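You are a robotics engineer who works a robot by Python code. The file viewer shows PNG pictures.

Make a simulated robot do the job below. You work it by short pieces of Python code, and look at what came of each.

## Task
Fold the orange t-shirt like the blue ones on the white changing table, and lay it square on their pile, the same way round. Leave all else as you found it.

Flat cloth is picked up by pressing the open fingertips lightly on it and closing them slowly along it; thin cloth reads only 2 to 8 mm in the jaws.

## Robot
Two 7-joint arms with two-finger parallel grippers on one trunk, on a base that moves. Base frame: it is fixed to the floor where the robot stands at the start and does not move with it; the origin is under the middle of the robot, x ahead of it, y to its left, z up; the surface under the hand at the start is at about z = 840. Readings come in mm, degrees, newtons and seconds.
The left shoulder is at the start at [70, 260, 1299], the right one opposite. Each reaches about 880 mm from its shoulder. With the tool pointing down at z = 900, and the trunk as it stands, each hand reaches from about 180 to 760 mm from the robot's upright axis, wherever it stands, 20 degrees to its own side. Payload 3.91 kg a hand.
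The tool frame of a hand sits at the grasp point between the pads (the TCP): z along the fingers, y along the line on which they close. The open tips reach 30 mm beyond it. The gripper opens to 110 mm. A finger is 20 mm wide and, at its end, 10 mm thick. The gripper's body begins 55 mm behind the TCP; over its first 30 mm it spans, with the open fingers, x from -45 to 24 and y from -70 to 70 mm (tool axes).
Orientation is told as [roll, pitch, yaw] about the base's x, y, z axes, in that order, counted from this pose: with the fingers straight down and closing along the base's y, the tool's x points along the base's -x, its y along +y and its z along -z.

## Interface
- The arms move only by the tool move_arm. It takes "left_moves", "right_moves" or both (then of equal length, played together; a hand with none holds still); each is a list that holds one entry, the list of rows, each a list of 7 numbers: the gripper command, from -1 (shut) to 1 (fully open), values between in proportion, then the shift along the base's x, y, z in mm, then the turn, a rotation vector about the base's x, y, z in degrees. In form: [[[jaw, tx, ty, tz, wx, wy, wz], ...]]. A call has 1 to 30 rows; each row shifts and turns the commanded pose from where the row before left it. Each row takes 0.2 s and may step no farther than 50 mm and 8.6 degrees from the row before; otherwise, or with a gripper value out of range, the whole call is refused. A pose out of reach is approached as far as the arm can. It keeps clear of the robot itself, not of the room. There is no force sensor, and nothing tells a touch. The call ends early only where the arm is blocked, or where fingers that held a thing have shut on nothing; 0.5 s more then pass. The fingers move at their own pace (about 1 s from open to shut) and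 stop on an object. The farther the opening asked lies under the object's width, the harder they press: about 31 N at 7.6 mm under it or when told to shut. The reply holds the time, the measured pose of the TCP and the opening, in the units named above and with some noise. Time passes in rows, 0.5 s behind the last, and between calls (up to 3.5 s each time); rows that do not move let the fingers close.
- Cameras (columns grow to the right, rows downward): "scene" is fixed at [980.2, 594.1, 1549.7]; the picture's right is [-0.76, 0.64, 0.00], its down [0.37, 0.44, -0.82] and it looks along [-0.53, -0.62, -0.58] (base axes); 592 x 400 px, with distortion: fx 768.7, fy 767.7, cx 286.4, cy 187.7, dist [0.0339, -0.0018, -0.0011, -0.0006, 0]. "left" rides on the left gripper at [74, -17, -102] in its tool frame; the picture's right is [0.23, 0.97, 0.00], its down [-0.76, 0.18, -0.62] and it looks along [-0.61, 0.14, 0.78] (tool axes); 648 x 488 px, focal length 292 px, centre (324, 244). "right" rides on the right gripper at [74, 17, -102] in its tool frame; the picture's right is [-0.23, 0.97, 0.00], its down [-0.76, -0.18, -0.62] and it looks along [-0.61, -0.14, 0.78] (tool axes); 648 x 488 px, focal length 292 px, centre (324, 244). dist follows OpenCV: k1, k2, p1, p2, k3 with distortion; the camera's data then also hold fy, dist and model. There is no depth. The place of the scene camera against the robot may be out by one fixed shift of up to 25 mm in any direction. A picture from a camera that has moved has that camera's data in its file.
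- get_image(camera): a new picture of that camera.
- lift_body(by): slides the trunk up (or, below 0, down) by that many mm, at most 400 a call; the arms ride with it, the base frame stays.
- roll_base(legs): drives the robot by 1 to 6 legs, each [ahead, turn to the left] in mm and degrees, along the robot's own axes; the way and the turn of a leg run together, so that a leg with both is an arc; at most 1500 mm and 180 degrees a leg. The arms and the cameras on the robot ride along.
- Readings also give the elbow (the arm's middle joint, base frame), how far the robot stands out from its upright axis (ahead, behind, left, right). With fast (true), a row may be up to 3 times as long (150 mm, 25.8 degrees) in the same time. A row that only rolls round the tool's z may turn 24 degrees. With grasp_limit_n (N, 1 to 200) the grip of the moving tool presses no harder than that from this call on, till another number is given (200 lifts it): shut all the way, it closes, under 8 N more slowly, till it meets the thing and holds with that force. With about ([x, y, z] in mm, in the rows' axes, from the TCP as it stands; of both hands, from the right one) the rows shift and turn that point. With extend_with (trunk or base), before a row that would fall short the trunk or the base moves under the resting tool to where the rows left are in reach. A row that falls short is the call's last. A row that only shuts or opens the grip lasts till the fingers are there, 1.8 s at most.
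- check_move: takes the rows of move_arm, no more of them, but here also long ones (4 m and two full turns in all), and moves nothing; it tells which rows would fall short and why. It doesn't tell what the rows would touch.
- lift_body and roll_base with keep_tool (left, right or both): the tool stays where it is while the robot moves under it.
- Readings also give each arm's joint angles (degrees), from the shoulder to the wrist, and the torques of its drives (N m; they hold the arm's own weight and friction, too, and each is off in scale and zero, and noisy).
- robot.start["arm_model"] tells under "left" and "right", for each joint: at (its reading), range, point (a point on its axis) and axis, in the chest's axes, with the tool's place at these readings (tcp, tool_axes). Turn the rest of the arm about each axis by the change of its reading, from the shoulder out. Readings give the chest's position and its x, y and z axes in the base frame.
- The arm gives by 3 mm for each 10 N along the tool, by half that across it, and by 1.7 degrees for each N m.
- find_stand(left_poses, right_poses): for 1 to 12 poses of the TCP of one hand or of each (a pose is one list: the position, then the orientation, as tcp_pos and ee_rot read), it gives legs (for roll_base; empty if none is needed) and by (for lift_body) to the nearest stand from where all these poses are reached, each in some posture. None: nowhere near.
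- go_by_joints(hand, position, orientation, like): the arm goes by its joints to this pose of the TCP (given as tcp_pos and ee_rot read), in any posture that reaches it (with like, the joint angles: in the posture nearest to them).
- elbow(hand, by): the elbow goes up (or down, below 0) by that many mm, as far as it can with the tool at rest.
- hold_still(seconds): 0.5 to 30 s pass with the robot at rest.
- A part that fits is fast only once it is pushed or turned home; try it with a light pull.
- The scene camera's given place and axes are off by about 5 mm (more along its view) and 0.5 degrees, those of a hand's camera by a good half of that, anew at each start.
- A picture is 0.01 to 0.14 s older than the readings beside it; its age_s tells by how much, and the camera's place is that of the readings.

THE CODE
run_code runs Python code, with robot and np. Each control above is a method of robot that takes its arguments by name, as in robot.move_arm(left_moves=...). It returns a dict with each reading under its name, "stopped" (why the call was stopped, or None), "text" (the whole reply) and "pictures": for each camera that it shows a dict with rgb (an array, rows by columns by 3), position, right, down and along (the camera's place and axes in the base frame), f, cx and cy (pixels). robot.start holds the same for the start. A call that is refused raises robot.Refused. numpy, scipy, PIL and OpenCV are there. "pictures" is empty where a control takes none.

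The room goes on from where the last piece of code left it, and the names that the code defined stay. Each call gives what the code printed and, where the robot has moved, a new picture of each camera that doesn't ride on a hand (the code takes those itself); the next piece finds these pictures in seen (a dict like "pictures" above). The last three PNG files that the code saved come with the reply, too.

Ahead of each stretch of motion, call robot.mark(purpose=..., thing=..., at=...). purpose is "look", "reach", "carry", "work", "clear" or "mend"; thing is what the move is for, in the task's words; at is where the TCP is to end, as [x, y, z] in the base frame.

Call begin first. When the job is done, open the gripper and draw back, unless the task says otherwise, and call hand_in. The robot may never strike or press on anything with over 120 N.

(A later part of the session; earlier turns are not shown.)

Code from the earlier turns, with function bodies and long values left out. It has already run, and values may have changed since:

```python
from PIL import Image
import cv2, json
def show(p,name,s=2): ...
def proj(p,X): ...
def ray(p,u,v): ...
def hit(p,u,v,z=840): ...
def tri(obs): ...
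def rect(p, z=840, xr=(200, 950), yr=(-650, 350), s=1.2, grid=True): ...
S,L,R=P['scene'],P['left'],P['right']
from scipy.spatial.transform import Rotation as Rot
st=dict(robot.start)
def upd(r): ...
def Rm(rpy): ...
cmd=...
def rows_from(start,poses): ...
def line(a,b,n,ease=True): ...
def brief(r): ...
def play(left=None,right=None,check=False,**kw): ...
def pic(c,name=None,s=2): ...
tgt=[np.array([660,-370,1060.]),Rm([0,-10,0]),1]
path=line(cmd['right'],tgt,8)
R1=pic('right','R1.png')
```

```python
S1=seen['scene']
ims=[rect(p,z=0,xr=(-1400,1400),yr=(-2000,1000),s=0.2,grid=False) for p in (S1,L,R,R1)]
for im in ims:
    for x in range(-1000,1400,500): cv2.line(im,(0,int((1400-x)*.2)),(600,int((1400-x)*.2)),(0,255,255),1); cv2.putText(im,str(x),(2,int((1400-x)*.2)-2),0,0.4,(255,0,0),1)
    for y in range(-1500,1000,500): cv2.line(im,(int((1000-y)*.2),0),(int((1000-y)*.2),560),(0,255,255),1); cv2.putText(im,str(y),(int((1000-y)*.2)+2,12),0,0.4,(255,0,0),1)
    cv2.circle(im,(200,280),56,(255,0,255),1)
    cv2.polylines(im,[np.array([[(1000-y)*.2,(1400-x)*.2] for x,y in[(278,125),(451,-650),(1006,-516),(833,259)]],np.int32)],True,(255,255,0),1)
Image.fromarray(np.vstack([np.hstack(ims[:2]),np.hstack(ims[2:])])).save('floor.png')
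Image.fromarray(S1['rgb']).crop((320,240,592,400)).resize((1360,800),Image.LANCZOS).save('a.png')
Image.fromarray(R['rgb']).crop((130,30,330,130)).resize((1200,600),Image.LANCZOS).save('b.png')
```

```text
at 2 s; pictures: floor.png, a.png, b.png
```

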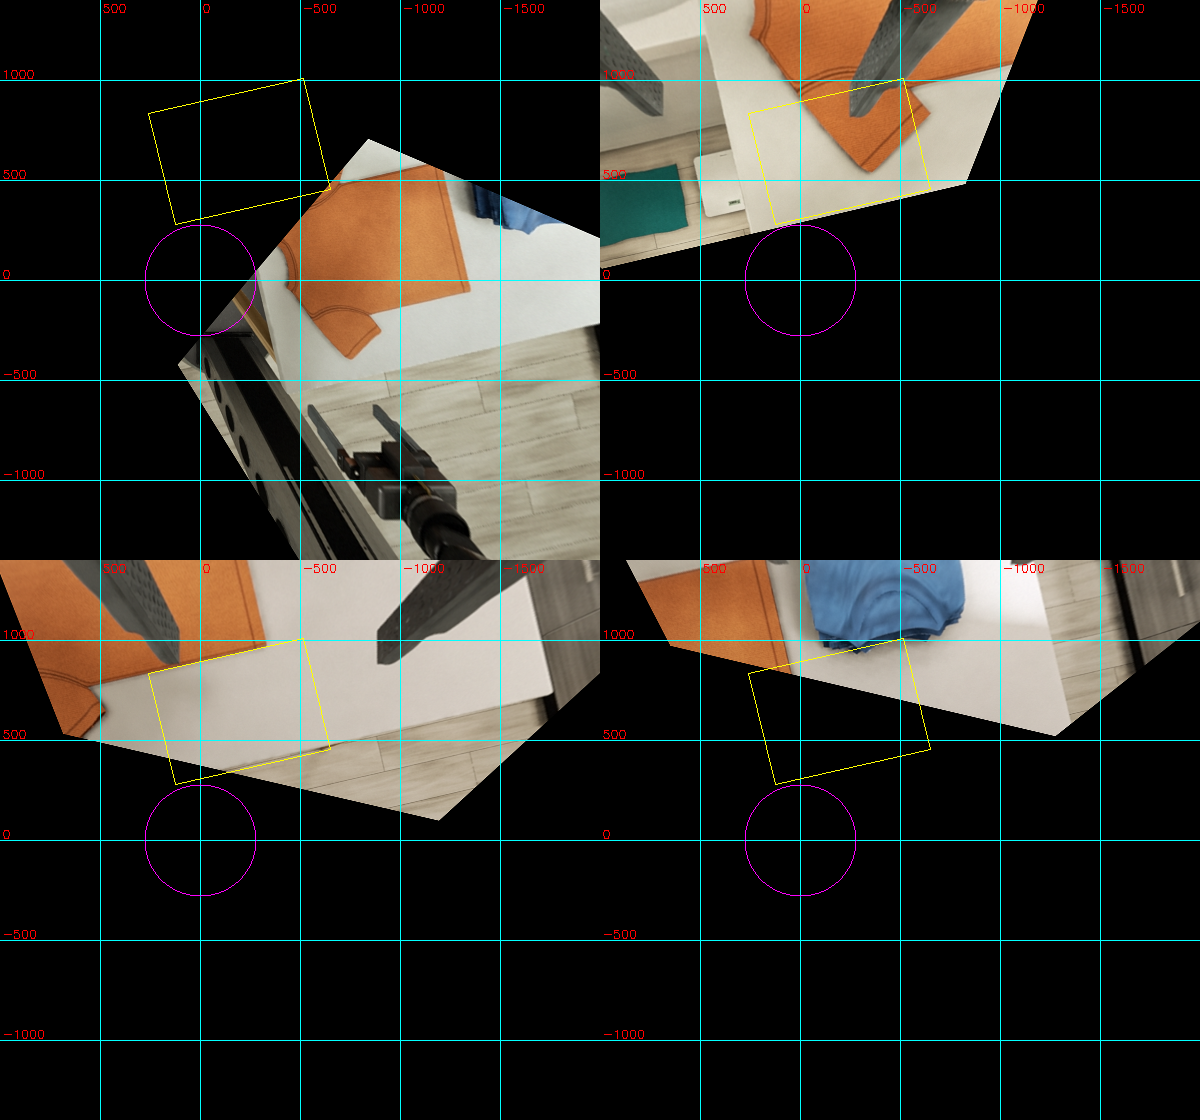

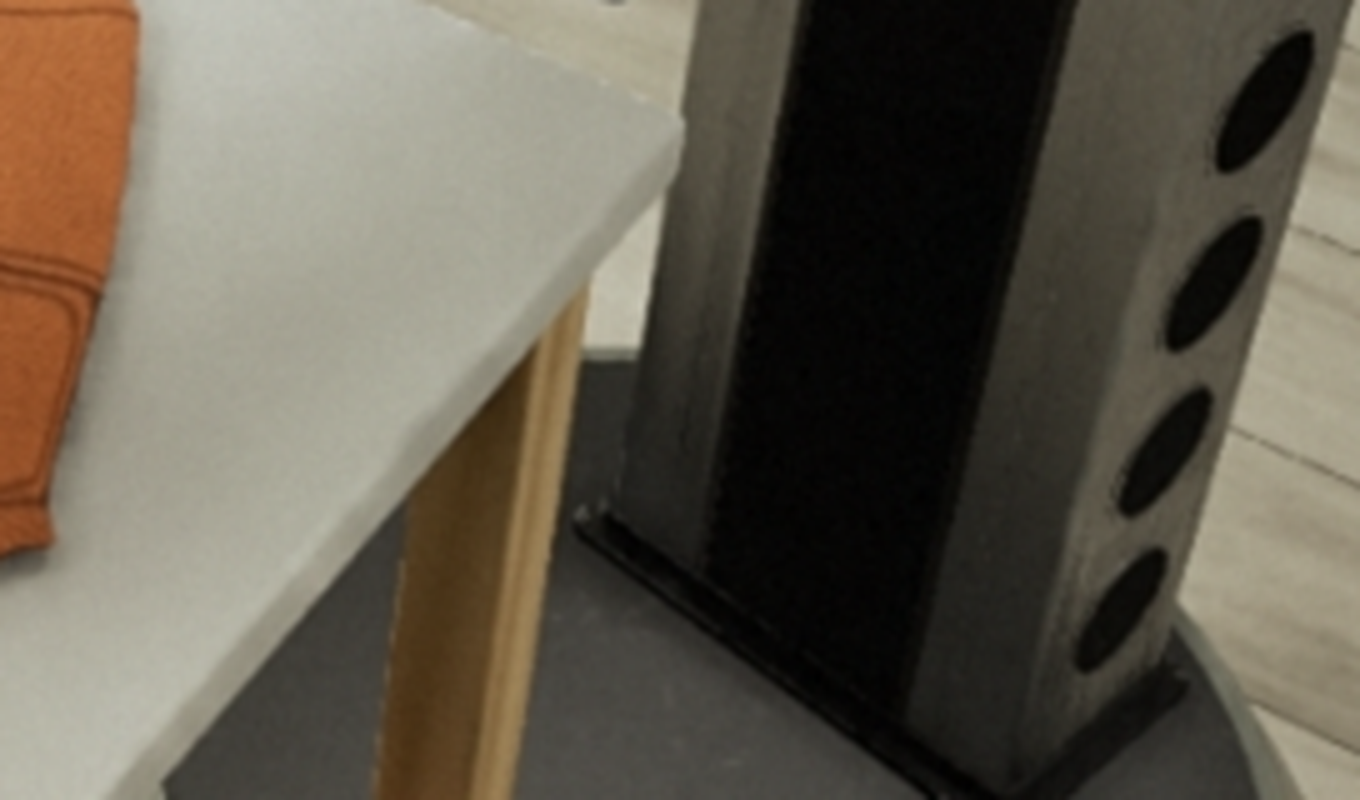

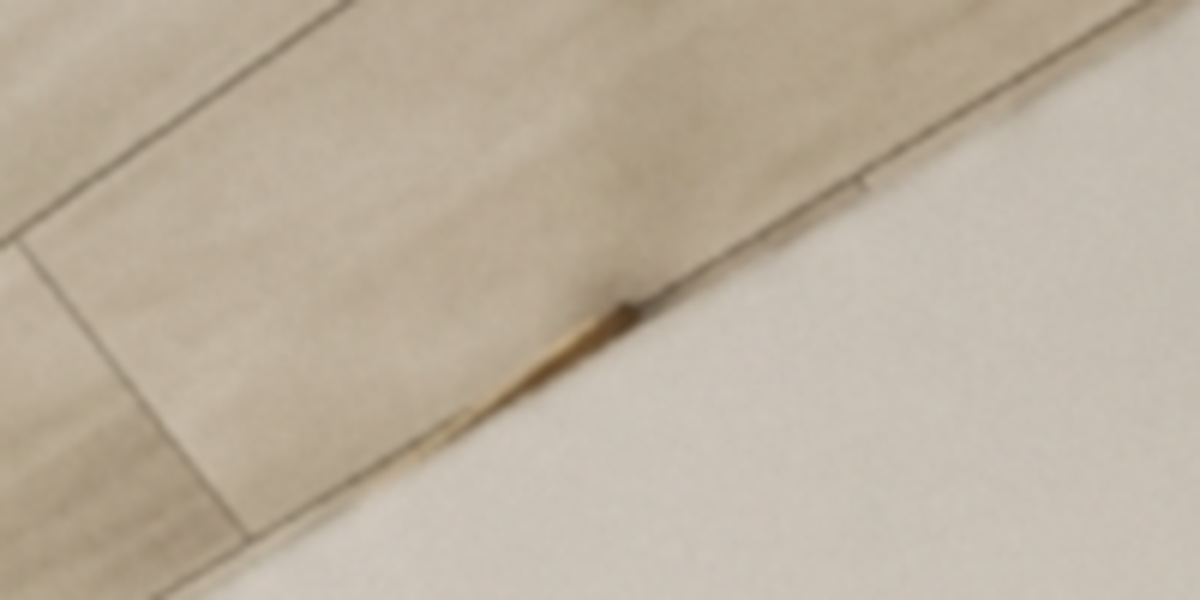

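```python
from scipy.optimize import least_squares
AM=robot.start['arm_model']
def fk(h,q):
    m=AM[h]; Rr=np.eye(3); t=np.zeros(3); pts=[]
    for i in range(7):
        a=np.array(m['axis'][i]); a=a/np.linalg.norm(a); p=np.array(m['point'][i])
        pts.append(Rr@p+t)
        th=np.radians(q[i]-m['at'][i]); K=np.array([[0,-a[2],a[1]],[a[2],0,-a[0]],[-a[1],a[0],0]])
        Ri=np.eye(3)+np.sin(th)*K+(1-np.cos(th))*K@K
        t=t+Rr@(p-Ri@p); Rr=Rr@Ri
    return Rr@np.array(m['tcp'])+t, Rr@np.array(m['tool_axes']).T, np.array(pts)
print(fk('right',st['right_joint angles'])[0]+st['chest position'])
T0=np.diag([-1,1,-1.])
def ik(h,pos,Q,base,zc,q0=None):
    # pos,Q and base=(u,v,heading) in one frame
    Rb=Rot.from_euler('z',base[2],degrees=True).as_matrix()
    p=Rb.T@(np.array(pos,float)-[base[0],base[1],zc]); M=Rb.T@Q.as_matrix()@T0
    rg=np.array(AM[h]['range']); mid=rg.mean(1); hw=(rg[:,1]-rg[:,0])/2
    def f(q):
        a,B,_=fk(h,q)
        return np.r_[a-p,200*Rot.from_matrix(B@M.T).as_rotvec(),1.5*((q-mid)/hw)**5]
    if q0 is None: q0=[80,35,-90,80,-60,0,0]
    s=least_squares(f,np.clip(q0,rg[:,0]+1,rg[:,1]-1),bounds=(rg[:,0],rg[:,1]),max_nfev=60)
    return s.x,np.linalg.norm(s.fun[:6]),np.min(np.minimum(s.x-rg[:,0],rg[:,1]-s.x))
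TH=12.6
RT=Rot.from_euler('z',TH,degrees=True)
def W(p): return RT.apply(np.array(p,float))
def Tt(p): return RT.inv().apply(np.array(p,float))
def rx(a): return Rot.from_euler('x',a,degrees=True)
def ry(a): return Rot.from_euler('y',a,degrees=True)
def rz(a): return Rot.from_euler('z',a,degrees=True)
# column corners
for z in (250,300,350): print(z,hit(S1,436,344,z).round(),hit(S1,557,377,z).round(),'rim',np.linalg.norm(hit(S1,440,310,z)[:2]).round(),np.linalg.norm(hit(S1,556,360,z)[:2]).round(),np.linalg.norm(hit(S1,578,399,z)[:2]).round())
side={'left':[((360,-89,870),rz(-90)),((500,-89,980),ry(20)*rz(-90)),((655,-89,875),ry(40)*rz(-90)),((805,-89,870),rz(-90)),((515,-89,875),ry(-40)*rz(-90))],
'right':[((448,-372,870),rz(90)),((560,-372,875),ry(40)*rz(90)),((720,-372,870),rz(90)),((610,-372,875),ry(-40)*rz(90))]}
for base,zc in (((150,-290,0),1299),((150,-290,0),1200),((120,-290,0),1200)):
    print(base,zc)
    for h in side:
        for p,Q in side[h]:
            q,e,m=ik(h,p,Q,base,zc); print(' ',h,p,q.round(),round(e,1),round(m))
```

```text
[ 660.49623919 -369.11466789 1060.65113476]
250 [ -66. -120.  250.] [-192.  111.  250.] rim 243.0 246.0 246.0
300 [-26. -92. 300.] [-147.  129.  300.] rim 192.0 212.0 230.0
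350 [ 15. -65. 350.] [-102.  148.  350.] rim 144.0 184.0 223.0
(150, -290, 0) 1299
  left (360, -89, 870) [  82.    2. -147.  144.  -55.  -49.  130.] 2.1 0
  left (500, -89, 980) [  99.   28. -119.  124.  -64.   13.   93.] 0.0 20
  left (655, -89, 875) [  81.   -3. -147.   40.  -77.   63.   35.] 6.1 0
  left (805, -89, 870) [  80.    5. -116.   36.  -66.   15.   36.] 0.0 18
  left (515, -89, 875) [ 31.  43. -77. 134. -43. -91.  34.] 0.0 10
  right (448, -372, 870) [  82.    1. -123.  124.  -66.  -25.  120.] 0.0 18
  right (560, -372, 875) [  83.   -1. -127.   70.  -66.   43.   69.] 0.0 18
  right (720, -372, 870) [  82.    3. -114.   66.  -64.    3.   65.] 0.0 20
  right (610, -372, 875) [ 34.  24. -76. 115. -10. -90.  -3.] 0.0 25
(150, -290, 0) 1200
  left (360, -89, 870) [ 105.   -0. -147.  144.  -36.  -19.  120.] 59.4 0
  left (500, -89, 980) [ 114.   29. -117.  130.  -63.   27.   98.] 0.0 14
  left (655, -89, 875) [  96.    1. -147.   60.  -71.   65.   46.] 0.1 0
  left (805, -89, 870) [  94.   10. -121.   55.  -67.   20.   48.] 0.0 17
  left (515, -89, 875) [  25.   41.  -68.  144.    0. -102.  -16.] 22.3 0
  right (448, -372, 870) [  99.   -1. -119.  137.  -63.  -14.  132.] 0.0 7
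  right (560, -372, 875) [  95.    3. -124.   85.  -64.   47.   79.] 0.0 20
  right (720, -372, 870) [  96.    5. -118.   78.  -64.   12.   74.] 0.0 20
  right (610, -372, 875) [ 102.  -12. -135.  126.  -75.  -44.  143.] 0.1 9
(120, -290, 0) 1200
  left (360, -89, 870) [ 107.    4. -147.  144.  -36.  -20.  117.] 42.2 0
  left (500, -89, 980) [ 114.   28. -119.  123.  -64.   29.   92.] 0.0 20
  left (655, -89, 875) [  92.   -2. -147.   46.  -83.   67.   31.] 12.5 0
  left (805, -89, 870) [  91.    2. -126.   35.  -68.   30.   38.] 0.0 16
  left (515, -89, 875) [  99.   -6. -147.  144.  -84.  -58.  161.] 19.5 0
  right (448, -372, 870) [  99.    3. -118.  132.  -63.  -11.  124.] 0.0 12
  right (560, -372, 875) [  96.   -0. -128.   76.  -66.   53.   72.] 0.0 18
  right (720, -372, 870) [  95.    2. -119.   68.  -65.   15.   67.] 0.0 19
  right (610, -372, 875) [ 101.   -6. -132.  120.  -72.  -44.  130.] 0.0 12
at 2 s; pictures: none, as the robot has not moved
```

```python
side={'left':[((360,-89,870),rz(-90)),((650,-89,875),ry(30)*rz(-90)),((805,-89,870),rz(-90)),((520,-89,875),ry(-35)*rz(-90))],
'right':[((448,-372,870),rz(90)),((560,-372,875),ry(35)*rz(90)),((720,-372,870),rz(90)),((610,-372,875),ry(-35)*rz(90))]}
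half={'left':[((520,-370,870),rz(0)),((520,-190,1030),rx(-15)),((520,0,885),rx(-35)),((520,-10,875),rx(-12)),((520,-120,1100),rz(0))],
'right':[((650,-370,870),rz(180)),((650,-190,1030),rx(-15)*rz(180)),((650,0,885),rx(-35)*rz(180)),((650,-10,875),rx(-12)*rz(180)),((650,-120,1100),rz(180))]}
plc={'left':[((755,-457,1110),ry(-10)*rz(-90)),((670,-457,1040),ry(-30)*rz(-90)),((575,-457,925),ry(-50)*rz(-90))],
'right':[((755,-587,1110),ry(-10)*rz(90)),((670,-587,1040),ry(-30)*rz(90)),((575,-587,925),ry(-50)*rz(90))]}
def ev(S_,base,zc=1299):
    print(base,zc)
    for h in S_:
        for p,Q in S_[h]:
            q,e,m=ik(h,p,Q,base,zc); print(' ',h,p,q.round(),round(e,1),round(m))
ev(side,(165,-330,0)); ev(side,(165,-300,5))
ev(half,(165,-320,0)); ev(half,(165,-320,20)); ev(half,(165,-320,35))
ev(plc,(165,-320,0));ev(plc,(165,-320,-15))
```

```text
(165, -330, 0) 1299
  left (360, -89, 870) [  79.   16. -147.  144.  -53.  -51.  115.] 13.6 0
  left (650, -89, 875) [  86.   15. -129.   68.  -69.   35.   51.] 0.0 15
  left (805, -89, 870) [  81.   14. -114.   48.  -65.   10.   38.] 0.0 19
  left (520, -89, 875) [ 22.  51. -70. 136. -21. -83.   8.] 0.0 8
  right (448, -372, 870) [  81.   -6. -122.  121.  -67.  -23.  125.] 0.0 17
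  right (560, -372, 875) [  82.   -2. -122.   76.  -65.   34.   78.] 0.0 19
  right (720, -372, 870) [  82.   -1. -114.   65.  -65.    3.   69.] 0.0 19
  right (610, -372, 875) [  84.  -10. -131.  109.  -75.  -48.  127.] 0.0 9
(165, -300, 5) 1299
  left (360, -89, 870) [  81.    2. -144.  144.  -59.  -48.  128.] 0.2 0
  left (650, -89, 875) [  85.    2. -133.   58.  -70.   41.   48.] 0.0 14
  left (805, -89, 870) [  79.   -2. -120.   30.  -65.   19.   34.] 0.0 19
  left (520, -89, 875) [ 22.  42. -71. 133.  -8. -86. -10.] 0.0 11
  right (448, -372, 870) [  81.    1. -125.  129.  -67.  -29.  130.] 0.0 15
  right (560, -372, 875) [  82.   10. -120.   86.  -64.   29.   81.] 0.0 20
  right (720, -372, 870) [  83.   11. -114.   77.  -63.   -1.   73.] 0.0 21
  right (610, -372, 875) [  86.   -6. -137.  117.  -75.  -51.  138.] 0.1 9
(165, -320, 0) 1299
  left (520, -370, 870) [ 63.  -4. -91.  87. -84. -22. 172.] 42.3 0
  left (520, -190, 1030) [ 70.  37. -70. 132. -84.  -1. 172.] 50.0 0
  left (520, 0, 885) [ 43.  70. -73. 115. -49.   4. 124.] 0.0 29
  left (520, -10, 875) [  68.   59. -100.  123.  -60.  -19.  146.] 0.0 21
  left (520, -120, 1100) [ 136.   27. -147.  138.  -33.   11.  172.] 60.3 0
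  right (650, -370, 870) [  83.    3. -116.   86.  -64.   -5.   -7.] 0.0 20
  right (650, -190, 1030) [  98.  -23. -104.   64.  -84.   12.   -4.] 37.3 0
  right (650, 0, 885) [  35.  -23.  -69.   67.   -1.  -97. -118.] 187.0 0
  right (650, -10, 875) [ 55. -23. -72.  51. -63. -46. -43.] 136.8 0
  right (650, -120, 1100) [104. -23. -98.  63. -75.  17.  -1.] 35.3 0
(165, -320, 20) 1299
  left (520, -370, 870) [ 64. -23. -97.  77. -84. -24. 169.] 15.5 0
  left (520, -190, 1030) [ 81.  10. -81. 116. -84.  -2. 172.] 11.2 0
  left (520, 0, 885) [ 67.  42. -93.  98. -55.  10. 122.] 0.0 29
  left (520, -10, 875) [  77.   32. -105.  106.  -62.   -9.  141.] 0.0 22
  left (520, -120, 1100) [102.  12. -92. 117. -84.  14. 172.] 20.3 0
  right (650, -370, 870) [  83.   29. -116.  108.  -64.  -15.    7.] 0.0 20
  right (650, -190, 1030) [ 109.  -10. -125.   85.  -68.   28.   19.] 0.0 13
  right (650, 0, 885) [ 75. -23. -96.  36. -84. -15. -11.] 125.2 0
  right (650, -10, 875) [ 51. -23. -29.  34. -57. -84. -69.] 50.1 0
  right (650, -120, 1100) [ 114.   -7. -116.   83.  -64.   27.   20.] 0.0 16
(165, -320, 35) 1299
  left (520, -370, 870) [ 50. -23. -86.  77. -83. -40. 146.] 62.4 0
  left (520, -190, 1030) [ 95.  -6. -98. 103. -66.   6. 165.] 0.0 7
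  left (520, 0, 885) [  74.   20. -100.   81.  -57.   19.  117.] 0.0 27
  left (520, -10, 875) [  79.   11. -108.   89.  -62.   -1.  132.] 0.0 22
  left (520, -120, 1100) [ 113.   -6. -105.  106.  -67.   18.  168.] 0.0 4
  right (650, -370, 870) [  79.   49. -115.  122.  -65.  -23.   14.] 0.0 19
  right (650, -190, 1030) [ 110.   10. -126.  104.  -67.   21.   33.] 0.0 17
  right (650, 0, 885) [  86.  -23. -147.   41.  -68.   41.   12.] 67.7 0
  right (650, -10, 875) [  82.  -22. -142.   33.  -66.   36.    7.] 0.2 1
  right (650, -120, 1100) [ 116.   13. -118.  103.  -63.   20.   33.] 0.0 21
(165, -320, 0) 1299
  left (755, -457, 1110) [ 105.  -23. -105.   47.  -76.   14.   72.] 16.9 0
  left (670, -457, 1040) [  97.  -23. -104.   79.  -81.  -19.  103.] 0.2 0
  left (575, -457, 925) [  47.  -10.  -96.   96.   -9. -106.   14.] 0.0 9
  right (755, -587, 1110) [ 116.   31. -121.   96.  -66.   11.   64.] 0.0 18
  right (670, -587, 1040) [ 106.   40. -119.  129.  -66.  -32.   85.] 0.0 15
  right (575, -587, 925) [  65.   45. -111.  137.  -63.  -90.   77.] 0.0 7
(165, -320, -15) 1299
  left (755, -457, 1110) [ 113.   -6. -120.   73.  -66.   21.   94.] 0.0 17
  left (670, -457, 1040) [ 110.  -13. -121.  100.  -70.  -11.  126.] 0.0 10
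  left (575, -457, 925) [  48.    2.  -97.  106.   -0. -115.   17.] 2.4 0
  right (755, -587, 1110) [ 111.    8. -118.   75.  -64.   18.   54.] 0.0 20
  right (670, -587, 1040) [ 101.   23. -112.  114.  -61.  -26.   73.] 0.0 23
  right (575, -587, 925) [ 31.  39. -82. 127.  35. -71. -53.] 0.0 17
at 2 s; pictures: none, as the robot has not moved
```

```python
import time,itertools
half={'left':[((520,-365,870),rz(0)),((520,-200,1010),rx(-10)),((520,-15,885),rx(-30)),((520,-10,875),rx(-12)),((520,-160,1100),rz(0))],
'right':[((650,-365,870),rz(180)),((650,-200,1010),rx(-10)*rz(180)),((650,-15,885),rx(-30)*rz(180)),((650,-10,875),rx(-12)*rz(180)),((650,-160,1100),rz(180))]}
def score(S_,base,zc):
    es=[];ms=[]
    for h in S_:
        for p,Q in S_[h]:
            q,e,m=ik(h,p,Q,base,zc,[85,10,-110,85,-64,0,130 if h=='left' else 10]); es.append(e); ms.append(m)
    return np.round(es).astype(int),np.round(ms).astype(int)
t=time.time(); res=[]
for u,v,hd in itertools.product((170,220),(-340,-280,-220),(15,25,35,45)):
    e,m=score(half,(u,v,hd),1260); res.append((e.max(),(u,v,hd),e,m))
res.sort(key=lambda r:(r[0],-r[3].min()))
for r in res[:12]: print(r)
print(time.time()-t)
```

```text
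(np.int64(47), (220, -340, 35), array([47,  9,  0,  0, 14,  0,  0, 47,  1,  0]), array([ 0,  0, 26, 22,  0, 10, 20,  0,  0, 22]))
(np.int64(53), (170, -340, 35), array([53,  0,  0,  0,  0,  0,  0, 51,  4,  0]), array([ 0,  3, 26, 22,  1, 18, 18,  0,  0, 21]))
(np.int64(53), (220, -280, 25), array([52, 44,  0,  0, 52,  0,  0, 53,  5,  0]), array([ 0,  0, 27, 17,  0, 13, 20,  0,  0, 23]))
(np.int64(57), (170, -280, 25), array([54, 20,  0,  0, 26,  0,  0, 57, 11,  0]), array([ 0,  0, 26, 21,  0, 19, 19,  0,  0, 22]))
(np.int64(64), (170, -220, 15), array([54, 49,  0,  0, 57,  0,  0, 64, 16,  0]), array([ 0,  0, 24,  8,  0, 19, 19,  0,  0, 22]))
(np.int64(73), (220, -340, 45), array([73,  0,  0,  0,  0,  0,  0,  8,  0,  0]), array([ 0,  3, 26, 22,  2,  3, 18,  0, 15, 19]))
(np.int64(78), (220, -280, 35), array([78, 20,  0,  0, 26,  0,  0, 13,  0,  0]), array([ 0,  0, 26, 21,  0,  5, 18,  0, 12, 18]))
(np.int64(81), (220, -220, 45), array([81, 34,  0,  0, 31,  4,  4,  0,  0,  3]), array([ 0,  0, 25, 18,  0,  0,  0, 13, 18,  0]))
(np.int64(84), (170, -340, 45), array([84,  0,  0,  0,  0,  0,  0, 18,  0,  0]), array([ 0,  5, 25, 22,  5, 11, 17,  0, 14, 19]))
(np.int64(84), (220, -220, 25), array([84, 50,  0,  0, 59,  0,  0, 20,  0,  0]), array([ 0,  0, 25,  8,  0, 10, 18,  0,  8, 19]))
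(np.int64(85), (170, -280, 35), array([85,  0,  0,  0,  0,  0,  0, 18,  0,  0]), array([ 0,  0, 26, 21,  0, 14, 18,  0, 13, 20]))
(np.int64(85), (220, -220, 15), array([58, 74,  0,  0, 85,  0,  0, 60, 11,  0]), array([ 0,  0, 18,  0,  0, 18, 20,  0,  0, 24]))
7.8437066078186035
at 2 s; pictures: none, as the robot has not moved
```

```python
def mkhalf(a,b,tl=-20,yl=0,yr=0):
    QL=ry(-a)*rz(yl); QR=ry(-b)*rz(180+yr)
    return {'left':[((520,-365,870),QL),((520,-200,1010),rx(tl/2)*QL),((520,-15,885),rx(tl)*QL),((520,-160,1100),QL)],
'right':[((650,-365,870),QR),((650,-200,1010),rx(tl/2)*QR),((650,-15,885),rx(tl)*QR),((650,-160,1100),QR)]}
t=time.time(); res=[]
for u,v,hd,(a,b) in itertools.product((180,220),(-380,-330,-280),(15,25,35,45),((15,5),(30,20))):
    e,m=score(mkhalf(a,b),(u,v,hd),1280); res.append((e.max(),(u,v,hd,a,b),e,m))
res.sort(key=lambda r:(r[0],-r[3].min()))
for r in res[:14]: print(r)
print(time.time()-t)
```

```text
(np.int64(7), (180, -380, 45, 30, 20), array([0, 0, 0, 1, 0, 0, 7, 0]), array([ 8,  5, 34,  0,  8, 15,  0, 17]))
(np.int64(15), (180, -330, 45, 15, 5), array([15,  0,  0,  0,  0,  0,  0,  0]), array([ 0,  4, 28,  0,  9, 16, 10, 19]))
(np.int64(15), (180, -330, 45, 30, 20), array([ 0,  1,  0, 15,  0,  0,  0,  0]), array([ 3,  0, 33,  0,  3, 14,  7, 14]))
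(np.int64(15), (220, -330, 45, 15, 5), array([ 0,  5,  0, 15,  0,  0,  0,  0]), array([ 1,  0, 28,  0,  3, 16, 11, 15]))
(np.int64(22), (220, -380, 45, 30, 20), array([22,  5,  0, 18,  0,  0,  8,  0]), array([ 0,  0, 34,  0,  1, 16,  0, 18]))
(np.int64(26), (180, -280, 45, 30, 20), array([16, 11,  0, 26,  0,  0,  0,  0]), array([ 0,  0, 32,  0,  0,  6, 10,  4]))
(np.int64(26), (220, -280, 45, 15, 5), array([20, 14,  0, 26,  0,  0,  0,  0]), array([ 0,  0, 27,  0,  0,  6, 13,  5]))
(np.int64(31), (180, -280, 35, 15, 5), array([18, 19,  0, 31,  0,  0,  0,  0]), array([ 0,  0, 27,  0, 12, 17,  5, 20]))
(np.int64(33), (220, -330, 45, 30, 20), array([ 0, 18,  0, 33,  8,  0,  0,  0]), array([ 6,  0, 33,  0,  0, 11,  5, 10]))
(np.int64(35), (220, -380, 45, 15, 5), array([35,  0,  0,  1,  0,  0,  5,  0]), array([ 0,  2, 28,  0,  7, 18,  0, 20]))
(np.int64(37), (180, -380, 45, 15, 5), array([37,  0,  0,  0,  0,  0,  9,  0]), array([ 0,  9, 28,  5, 13, 17,  0, 19]))
(np.int64(39), (180, -280, 45, 15, 5), array([39,  0,  0,  5,  0,  0,  0,  0]), array([ 0,  0, 27,  0,  6, 12, 13, 11]))
(np.int64(40), (180, -330, 35, 30, 20), array([ 0, 24,  0, 40,  0,  0, 16,  0]), array([ 8,  0, 32,  0, 10, 16,  0, 19]))
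(np.int64(41), (180, -330, 35, 15, 5), array([41, 10,  0, 21,  0,  0, 18,  0]), array([ 0,  0, 28,  0, 16, 18,  0, 21]))
15.46530818939209
at 2 s; pictures: none, as the robot has not moved
```

```python
rng=np.random.default_rng(0)
def obj(x):
    u,v,hd,zc,a,b,yl,yr=x
    H=mkhalf(a,b,-20,yl,yr)
    for h,uu in(('left',520),('right',650)):
        H[h][3]=((uu,-90,1090),H[h][3][1])
    e,m=score(H,(u,v,hd),zc)
    return min(m.min(),10)-e.max()-0.08*(abs(a)+abs(b))-0.2*(abs(yl)+abs(yr))-max(0,b-a+5)*0.3,e,m
best=np.array([170,-360,48,1290,22,10,-5,0.]); bs=obj(best); t=time.time()
lo=np.array([100,-420,0,1150,0,0,-25,-25]); hi=np.array([215,-260,70,1400,35,30,25,25])
while time.time()-t<50:
    x=np.clip(best+rng.normal(size=8)*[15,15,3,20,3,3,3,3]*rng.choice([.3,1]),lo,hi); s=obj(x)
    if s[0]>bs[0]: best,bs=x,s
print(best.round(),bs)
```

```text
[ 2.120e+02 -3.770e+02  5.200e+01  1.337e+03  3.200e+01  3.000e+00
 -2.000e+00  1.000e+00] (np.float64(6.586139678794482), array([0, 0, 0, 0, 0, 0, 0, 0]), array([10, 15, 38, 20, 14, 17, 11, 19]))
at 2 s; pictures: none, as the robot has not moved
```

```python
side={'left':[((360,-89,870),rz(-90)),((500,-89,975),ry(10)*rz(-90)),((645,-89,878),ry(30)*rz(-90)),((805,-89,870),rz(-90)),((525,-89,878),ry(-30)*rz(-90))],
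'right':[((448,-372,870),rz(90)),((555,-372,875),ry(35)*rz(90)),((720,-372,870),rz(90)),((615,-372,875),ry(-35)*rz(90))]}
plc={'left':[((755,-457,1110),ry(-10)*rz(-90)),((670,-457,1040),ry(-25)*rz(-90)),((575,-457,925),ry(-40)*rz(-90))],
'right':[((755,-587,1110),ry(-10)*rz(90)),((670,-587,1040),ry(-25)*rz(90)),((575,-587,925),ry(-40)*rz(90))]}
def score(S_,base,zc):
    es=[];ms=[]
    for h in S_:
        for p,Q in S_[h]:
            q,e,m=ik(h,p,Q,base,zc,[85,10,-110,85,-64,0,90]); es.append(e); ms.append(m)
    return np.round(es).astype(int),np.round(ms).astype(int)
for zc in (1299,1340):
  for u in (165,195):
    for hd in (5,15,25): print('side',zc,u,hd,*score(side,(u,-370,hd),zc))
    for hd in (-20,-10): print('plc',zc,u,hd,*score(plc,(u,-370,hd),zc))
    for hd in (48,54):
        H=mkhalf(30,5,-20,0,0)
        for h,uu in(('left',520),('right',650)): H[h][3]=((uu,-90,1090),H[h][3][1])
        print('half',zc,u,hd,*score(H,(u,-370,hd),zc))
```

```text
side 1299 165 5 [3 0 0 0 0 0 0 0 0] [ 0 14 13 19 11 15 20 20  8]
side 1299 165 15 [ 0  0  3 14  0  0  0  0  0] [ 4 19  0  0 18 17 22 21  6]
side 1299 165 25 [ 0  0 30 44  0  0  0  0  0] [12 20  0  0 25 10 23 21  0]
plc 1299 165 -20 [0 0 9 0 0 0] [19 17  0 18 23 19]
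plc 1299 165 -10 [ 0  0 16  0  0  0] [18 14  0 20 21 11]
half 1299 165 48 [0 0 0 0 0 0 1 0] [ 5 13 35 16 15 16  0 19]
half 1299 165 54 [0 0 0 0 0 0 0 0] [ 2 10 33 18 11 15 10 18]
side 1299 195 5 [16  0  0  0  0  0  0  0  0] [ 0  8 15 20  7 11 21 20  5]
side 1299 195 15 [0 0 0 0 0 0 0 0 0] [ 0 17 10  9 13 15 23 21  3]
side 1299 195 25 [ 0  0 14 25  0  0  0  0 12] [ 7 20  0  0 21  8 24 21  0]
plc 1299 195 -20 [ 0  0 23  0  0  0] [19 17  0 21 23 14]
plc 1299 195 -10 [ 0  0 29  0  0  3] [19 12  0 20 21  0]
half 1299 195 48 [0 0 0 0 0 0 0 0] [ 8  6 35 11 11 17  6 19]
half 1299 195 54 [0 0 0 0 0 0 0 0] [ 6 11 34 18  7 16 11 18]
side 1340 165 5 [0 0 0 0 0 0 0 0 0] [ 6 18 13 16 18 16 20 20  9]
side 1340 165 15 [ 0  0 11 22  0  0  0  0  0] [12 19  0  0 24 17 22 21  6]
side 1340 165 25 [ 0  0 38 53  0  0  0  0  0] [18 20  0  0 31 16 23 22  0]
plc 1340 165 -20 [0 0 8 0 0 0] [19 16  0 18 23 26]
plc 1340 165 -10 [ 0  0 13  0  0  0] [18 14  0 20 21 15]
half 1340 165 48 [0 0 0 0 0 0 9 0] [ 6 15 36 19 21 16  0 19]
half 1340 165 54 [0 0 0 0 0 0 0 0] [ 3 11 32 18 18 15 10 18]
side 1340 195 5 [0 0 0 0 0 0 0 0 0] [ 3 12 14 20 14 14 21 20  5]
side 1340 195 15 [0 0 0 4 0 0 0 0 0] [ 8 19  6  0 20 15 23 21  3]
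side 1340 195 25 [ 0  0 21 34  0  0  0  0  5] [14 20  0  0 27 15 24 21  0]
plc 1340 195 -20 [ 0  0 22  0  0  0] [19 16  0 21 22 19]
plc 1340 195 -10 [ 0  0 26  0  0  0] [19 12  0 21 21  0]
half 1340 195 48 [0 0 0 0 0 0 3 0] [ 9 14 37 14 18 17  0 19]
half 1340 195 54 [0 0 0 0 0 0 0 0] [ 7 12 36 20 14 16 10 18]
at 2 s; pictures: none, as the robot has not moved
```

```python
def jaw(w): return w/55.-1
def twist_line(a,pos,yaw_by,Qend,j,n):
    out=[]; Qmid=rz(-yaw_by)*Qend; rv=(Qmid*a[1].inv()).as_rotvec()
    for i in range(1,n+1):
        t=i/n; t=0.6*t+0.4*(3*t*t-2*t**3)
        out.append([a[0]*(1-t)+np.array(pos,float)*t, rz(yaw_by*t)*Rot.from_rotvec(rv*t)*a[1], a[2]*(1-t)+j*t])
    return out
pl=twist_line(cmd['left'],[260,240,1010],262,rz(262),1,15)
pr=twist_line(cmd['right'],[300,-90,1010],82,rz(82),1,15)
play(left=pl,right=pr,check=True)
print(Tt(hit(R,234.7,80.5,0)))
```

```text
left hand would fall short: row 8, 9, 10, 11, 12, 13, 14, 15 (row 8: joint 3, 4 at its end (1 is at the shoulder); short by 7.0 mm and 7.0 degrees; the last pose is in reach with the trunk moved by -350.0 mm; with extend_with the robot looks for a place from which the rows are in reach)
[ 312.9698937  -684.30339685    0.        ]
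at 2 s; pictures: scene
```

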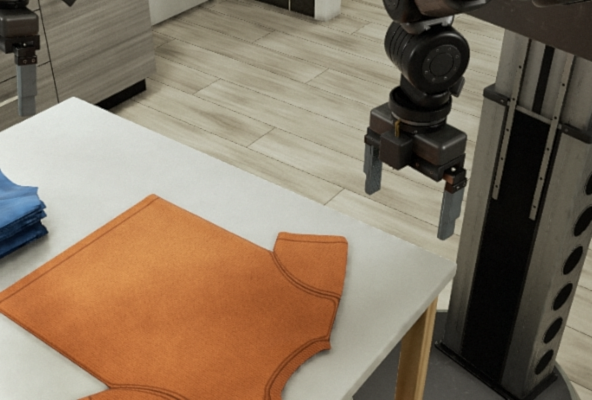

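```python
pl=twist_line(cmd['left'],[335,260,1000],262,rz(262),1,15)
pr=twist_line(cmd['right'],[330,-90,1000],82,rz(82),1,15)
play(left=pl,right=pr,check=True)
for zc in (1299,1340,1380):
  for base in ((165,-370,8),(180,-370,8),(180,-370,12)):
    print(zc,base,[ (round(e),round(m)) for q,e,m in [ik('left',p,Q,base,zc,[85,10,-110,85,-64,0,90]) for p,Q in [((358,-89,870),rz(-90)),((365,-89,910),rz(-90)),((400,-89,950),rz(-90)),((645,-89,878),ry(30)*rz(-90)),((805,-89,870),rz(-90)),((805,-89,920),rz(-90))]]])
```

```text
every row is in reach
1299 (165, -370, 8) [(0, 0), (20, 0), (20, 0), (0, 11), (0, 14), (0, 17)]
1299 (180, -370, 8) [(5, 0), (28, 0), (30, 0), (0, 13), (0, 18), (0, 18)]
1299 (180, -370, 12) [(0, 0), (18, 0), (18, 0), (0, 10), (0, 9), (0, 18)]
1340 (165, -370, 8) [(0, 8), (0, 1), (0, 0), (0, 8), (1, 0), (0, 17)]
1340 (180, -370, 8) [(0, 6), (0, 0), (8, 0), (0, 13), (0, 17), (0, 18)]
1340 (180, -370, 12) [(0, 8), (0, 1), (0, 0), (0, 6), (4, 0), (0, 12)]
1380 (165, -370, 8) [(0, 16), (0, 8), (0, 6), (1, 0), (11, 0), (0, 2)]
1380 (180, -370, 8) [(0, 14), (0, 7), (0, 4), (0, 9), (2, 0), (0, 22)]
1380 (180, -370, 12) [(0, 16), (0, 9), (0, 6), (4, 0), (14, 0), (2, 0)]
at 2 s; pictures: scene
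```

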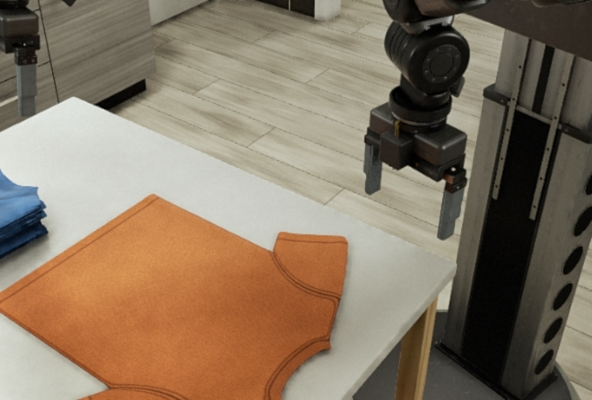

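```python
for zc in (1299,1320,1340):
  for base in ((110,-370,4),(125,-370,4),(140,-370,4),(125,-370,8),(140,-370,8)):
    print(zc,base,[ (round(e),round(m)) for q,e,m in [ik('left',p,Q,base,zc,[85,10,-110,85,-64,0,90]) for p,Q in [((358,-89,870),rz(-90)),((365,-89,910),rz(-90)),((400,-89,950),ry(5)*rz(-90)),((645,-89,878),ry(30)*rz(-90)),((670,-89,920),ry(25)*rz(-90))]]])
```

```text
1299 (110, -370, 4) [(0, 5), (0, 0), (0, 3), (5, 0), (0, 0)]
1299 (125, -370, 4) [(0, 3), (8, 0), (0, 0), (0, 3), (0, 8)]
1299 (140, -370, 4) [(0, 1), (16, 0), (5, 0), (0, 9), (0, 12)]
1299 (125, -370, 8) [(0, 5), (0, 0), (0, 4), (7, 0), (1, 0)]
1299 (140, -370, 8) [(0, 3), (6, 0), (0, 1), (0, 1), (0, 7)]
1320 (110, -370, 4) [(0, 8), (0, 3), (0, 6), (8, 0), (1, 0)]
1320 (125, -370, 4) [(0, 6), (0, 0), (0, 3), (0, 0), (0, 7)]
1320 (140, -370, 4) [(0, 5), (3, 0), (0, 0), (0, 8), (0, 12)]
1320 (125, -370, 8) [(0, 9), (0, 3), (0, 6), (10, 0), (4, 0)]
1320 (140, -370, 8) [(0, 7), (0, 1), (0, 3), (2, 0), (0, 5)]
1340 (110, -370, 4) [(0, 12), (0, 6), (0, 8), (11, 0), (4, 0)]
1340 (125, -370, 4) [(0, 10), (0, 4), (0, 6), (3, 0), (0, 5)]
1340 (140, -370, 4) [(0, 8), (0, 2), (0, 3), (0, 6), (0, 12)]
1340 (125, -370, 8) [(0, 13), (0, 6), (0, 9), (14, 0), (6, 0)]
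1340 (140, -370, 8) [(0, 11), (0, 4), (0, 6), (6, 0), (0, 2)]
at 2 s; pictures: none, as the robot has not moved
```

```python
robot.mark(purpose='reach',thing='orange t-shirt, near sleeve and hem corner',at=[335,260,1000])
play(left=pl,right=pr,fast=True)
L2=pic('left','L2.png'); R2=pic('right','R2.png')
```

```text
t 5.6 stopped None
left [335.2, 260.1, 1000.8] [0.2, 0.0, -97.7] w 110.0 q [112.8, 31.6, -136.9, 143.8, -53.2, -13.9, 91.8] tau [13.95, -2.33, 5.02, -2.51, -0.07, -0.08, -0.06]
right [329.4, -89.9, 1000.2] [-0.1, -0.2, 81.8] w 110.0 q [100.4, 6.1, -111.8, 135.0, -67.9, -7.0, 133.8] tau [18.72, 0.83, 6.0, 0.72, 0.07, -0.12, 0.0]
base [2.7, 2.1, -0.0] chest [-0.1, -0.1, 1300.2]
at 6 s; pictures: scene, L2.png, R2.png
```

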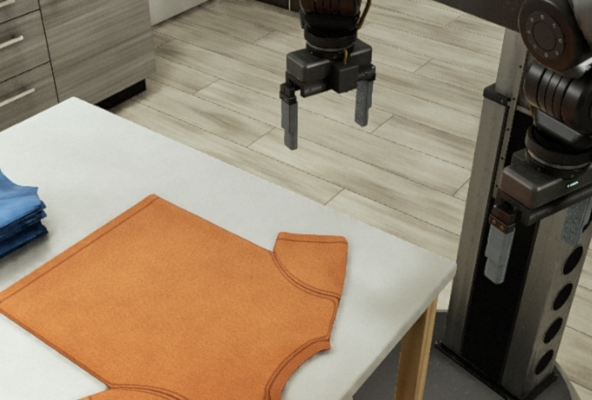

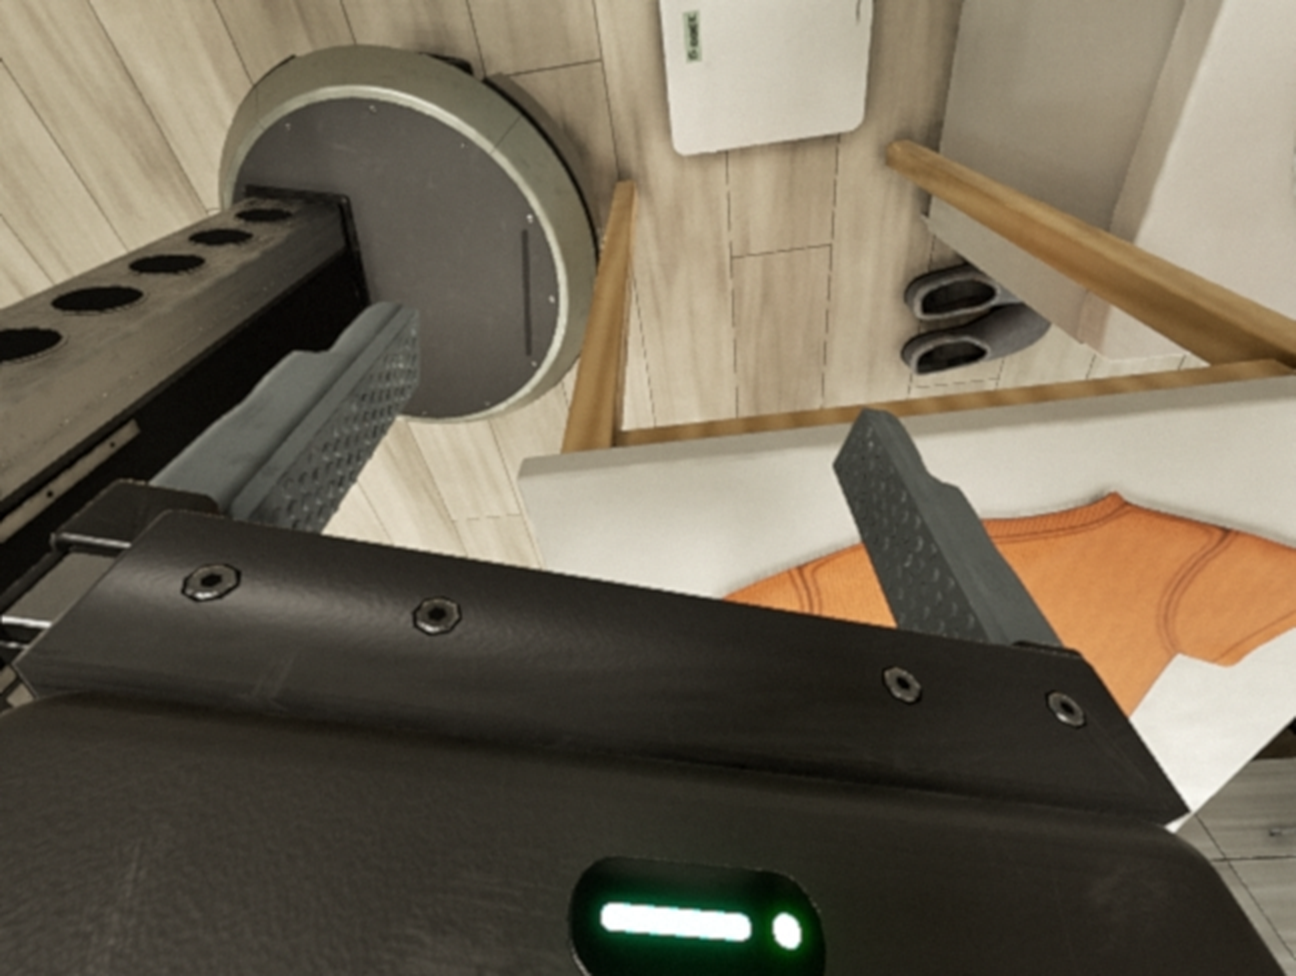

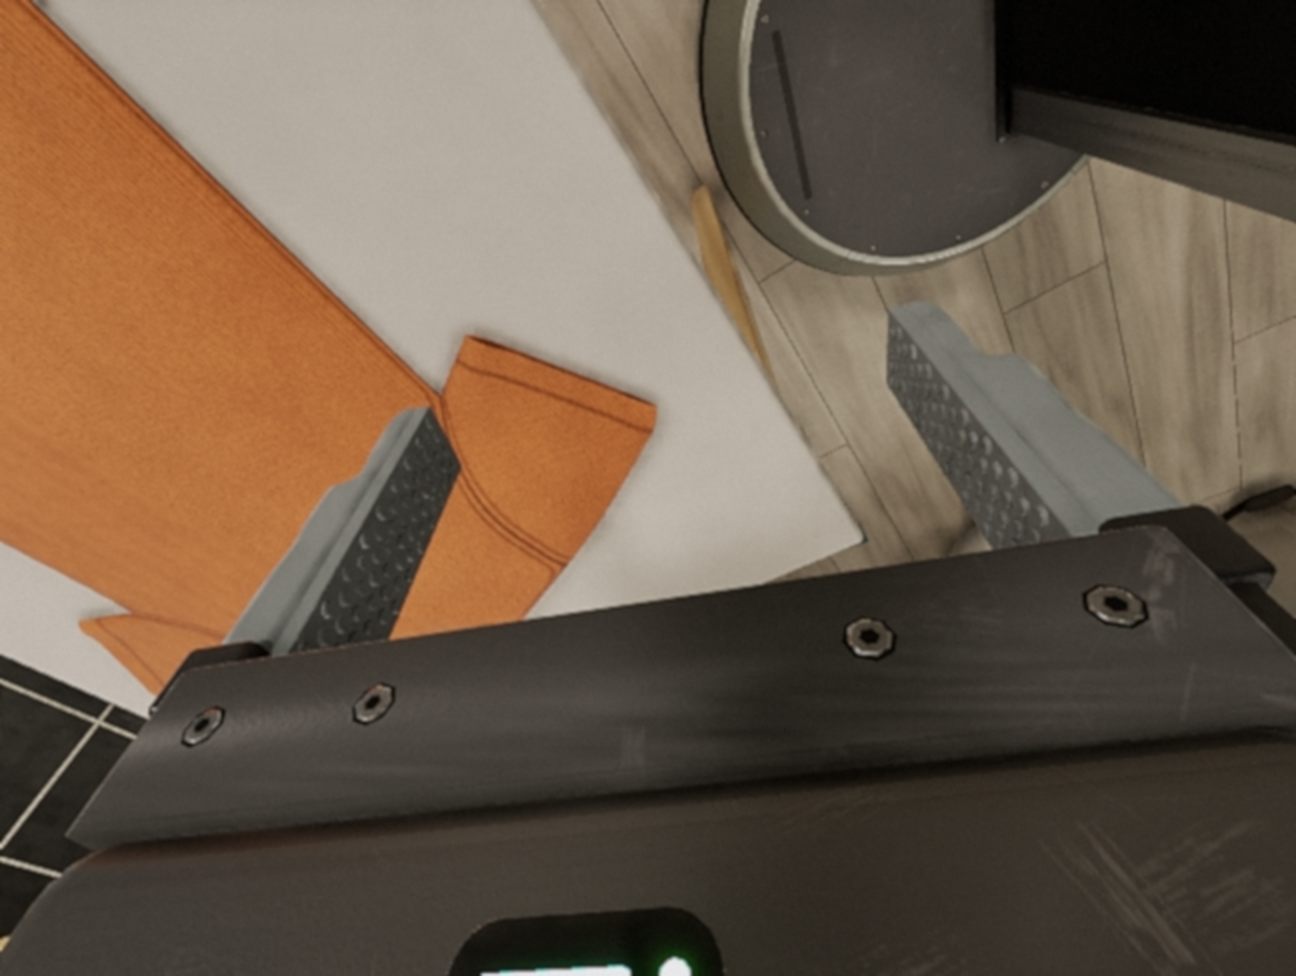

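```python
robot.mark(purpose='reach',thing='orange t-shirt',at=[490,14,1000])
r=upd(robot.roll_base(legs=[[0,-75.4],[235,0],[224,91]])); brief(r); print(r['text'][-600:])
def sync():
    for h in cmd:
        cmd[h][0]=np.array(st[h+'_tcp_pos'],float); cmd[h][1]=Rm(st[h+'_ee_rot'])
sync()
b=st['robot x, y, heading']; print(Tt([b[0],b[1],0]),b[2]-TH)
L3=pic('left','L3.png'); R3=pic('right','R3.png')
```

```text
t 12.8 stopped stopped in leg 1: the robot was blocked (the scanner: something stands in the base's way); the commanded pose is now the measured one
left [394.8, -155.8, 1000.2] [0.1, -0.1, -157.4] w 110.0 q [112.7, 31.7, -136.8, 143.8, -53.3, -13.9, 91.5] tau [14.31, -2.71, 5.61, -2.24, -0.02, -0.09, 0.03]
right [90.4, -329.6, 999.5] [0.0, -0.2, 22.3] w 110.0 q [100.3, 6.2, -111.9, 135.0, -67.9, -7.1, 133.7] tau [19.63, 0.62, 6.54, 1.18, -0.03, -0.17, -0.01]
base [-4.2, 4.4, -59.1] chest [0.3, -0.1, 1300.1]
 -0.2, 22.3]
right_gripper_width: 110.0
right_joint angles: [100.3, 6.2, -111.9, 135.0, -67.9, -7.1, 133.7]
right_joint torques: [19.63, 0.62, 6.54, 1.18, -0.03, -0.17, -0.01]
right_elbow: [-8.0, -522.0, 1357.0]
trunk travel left (down, up): [-810.0, 130.0]
robot x, y, heading: [-4.2, 4.4, -59.1]
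stands out: [520.0, 280.0, 520.0, 350.0]
chest position: [0.3, -0.1, 1300.1]
chest axes: [[0.5089, -0.8608, -0.0002], [0.8608, 0.5089, -0.0001], [0.0002, -0.0001, 1.0]]
stopped in leg 1: the robot was blocked (the scanner: something stands in the base's way); the commanded pose is now the measured one
[-3.13902014  5.21023537  0.        ] -71.7
at 13 s; pictures: scene, L3.png, R3.png
```

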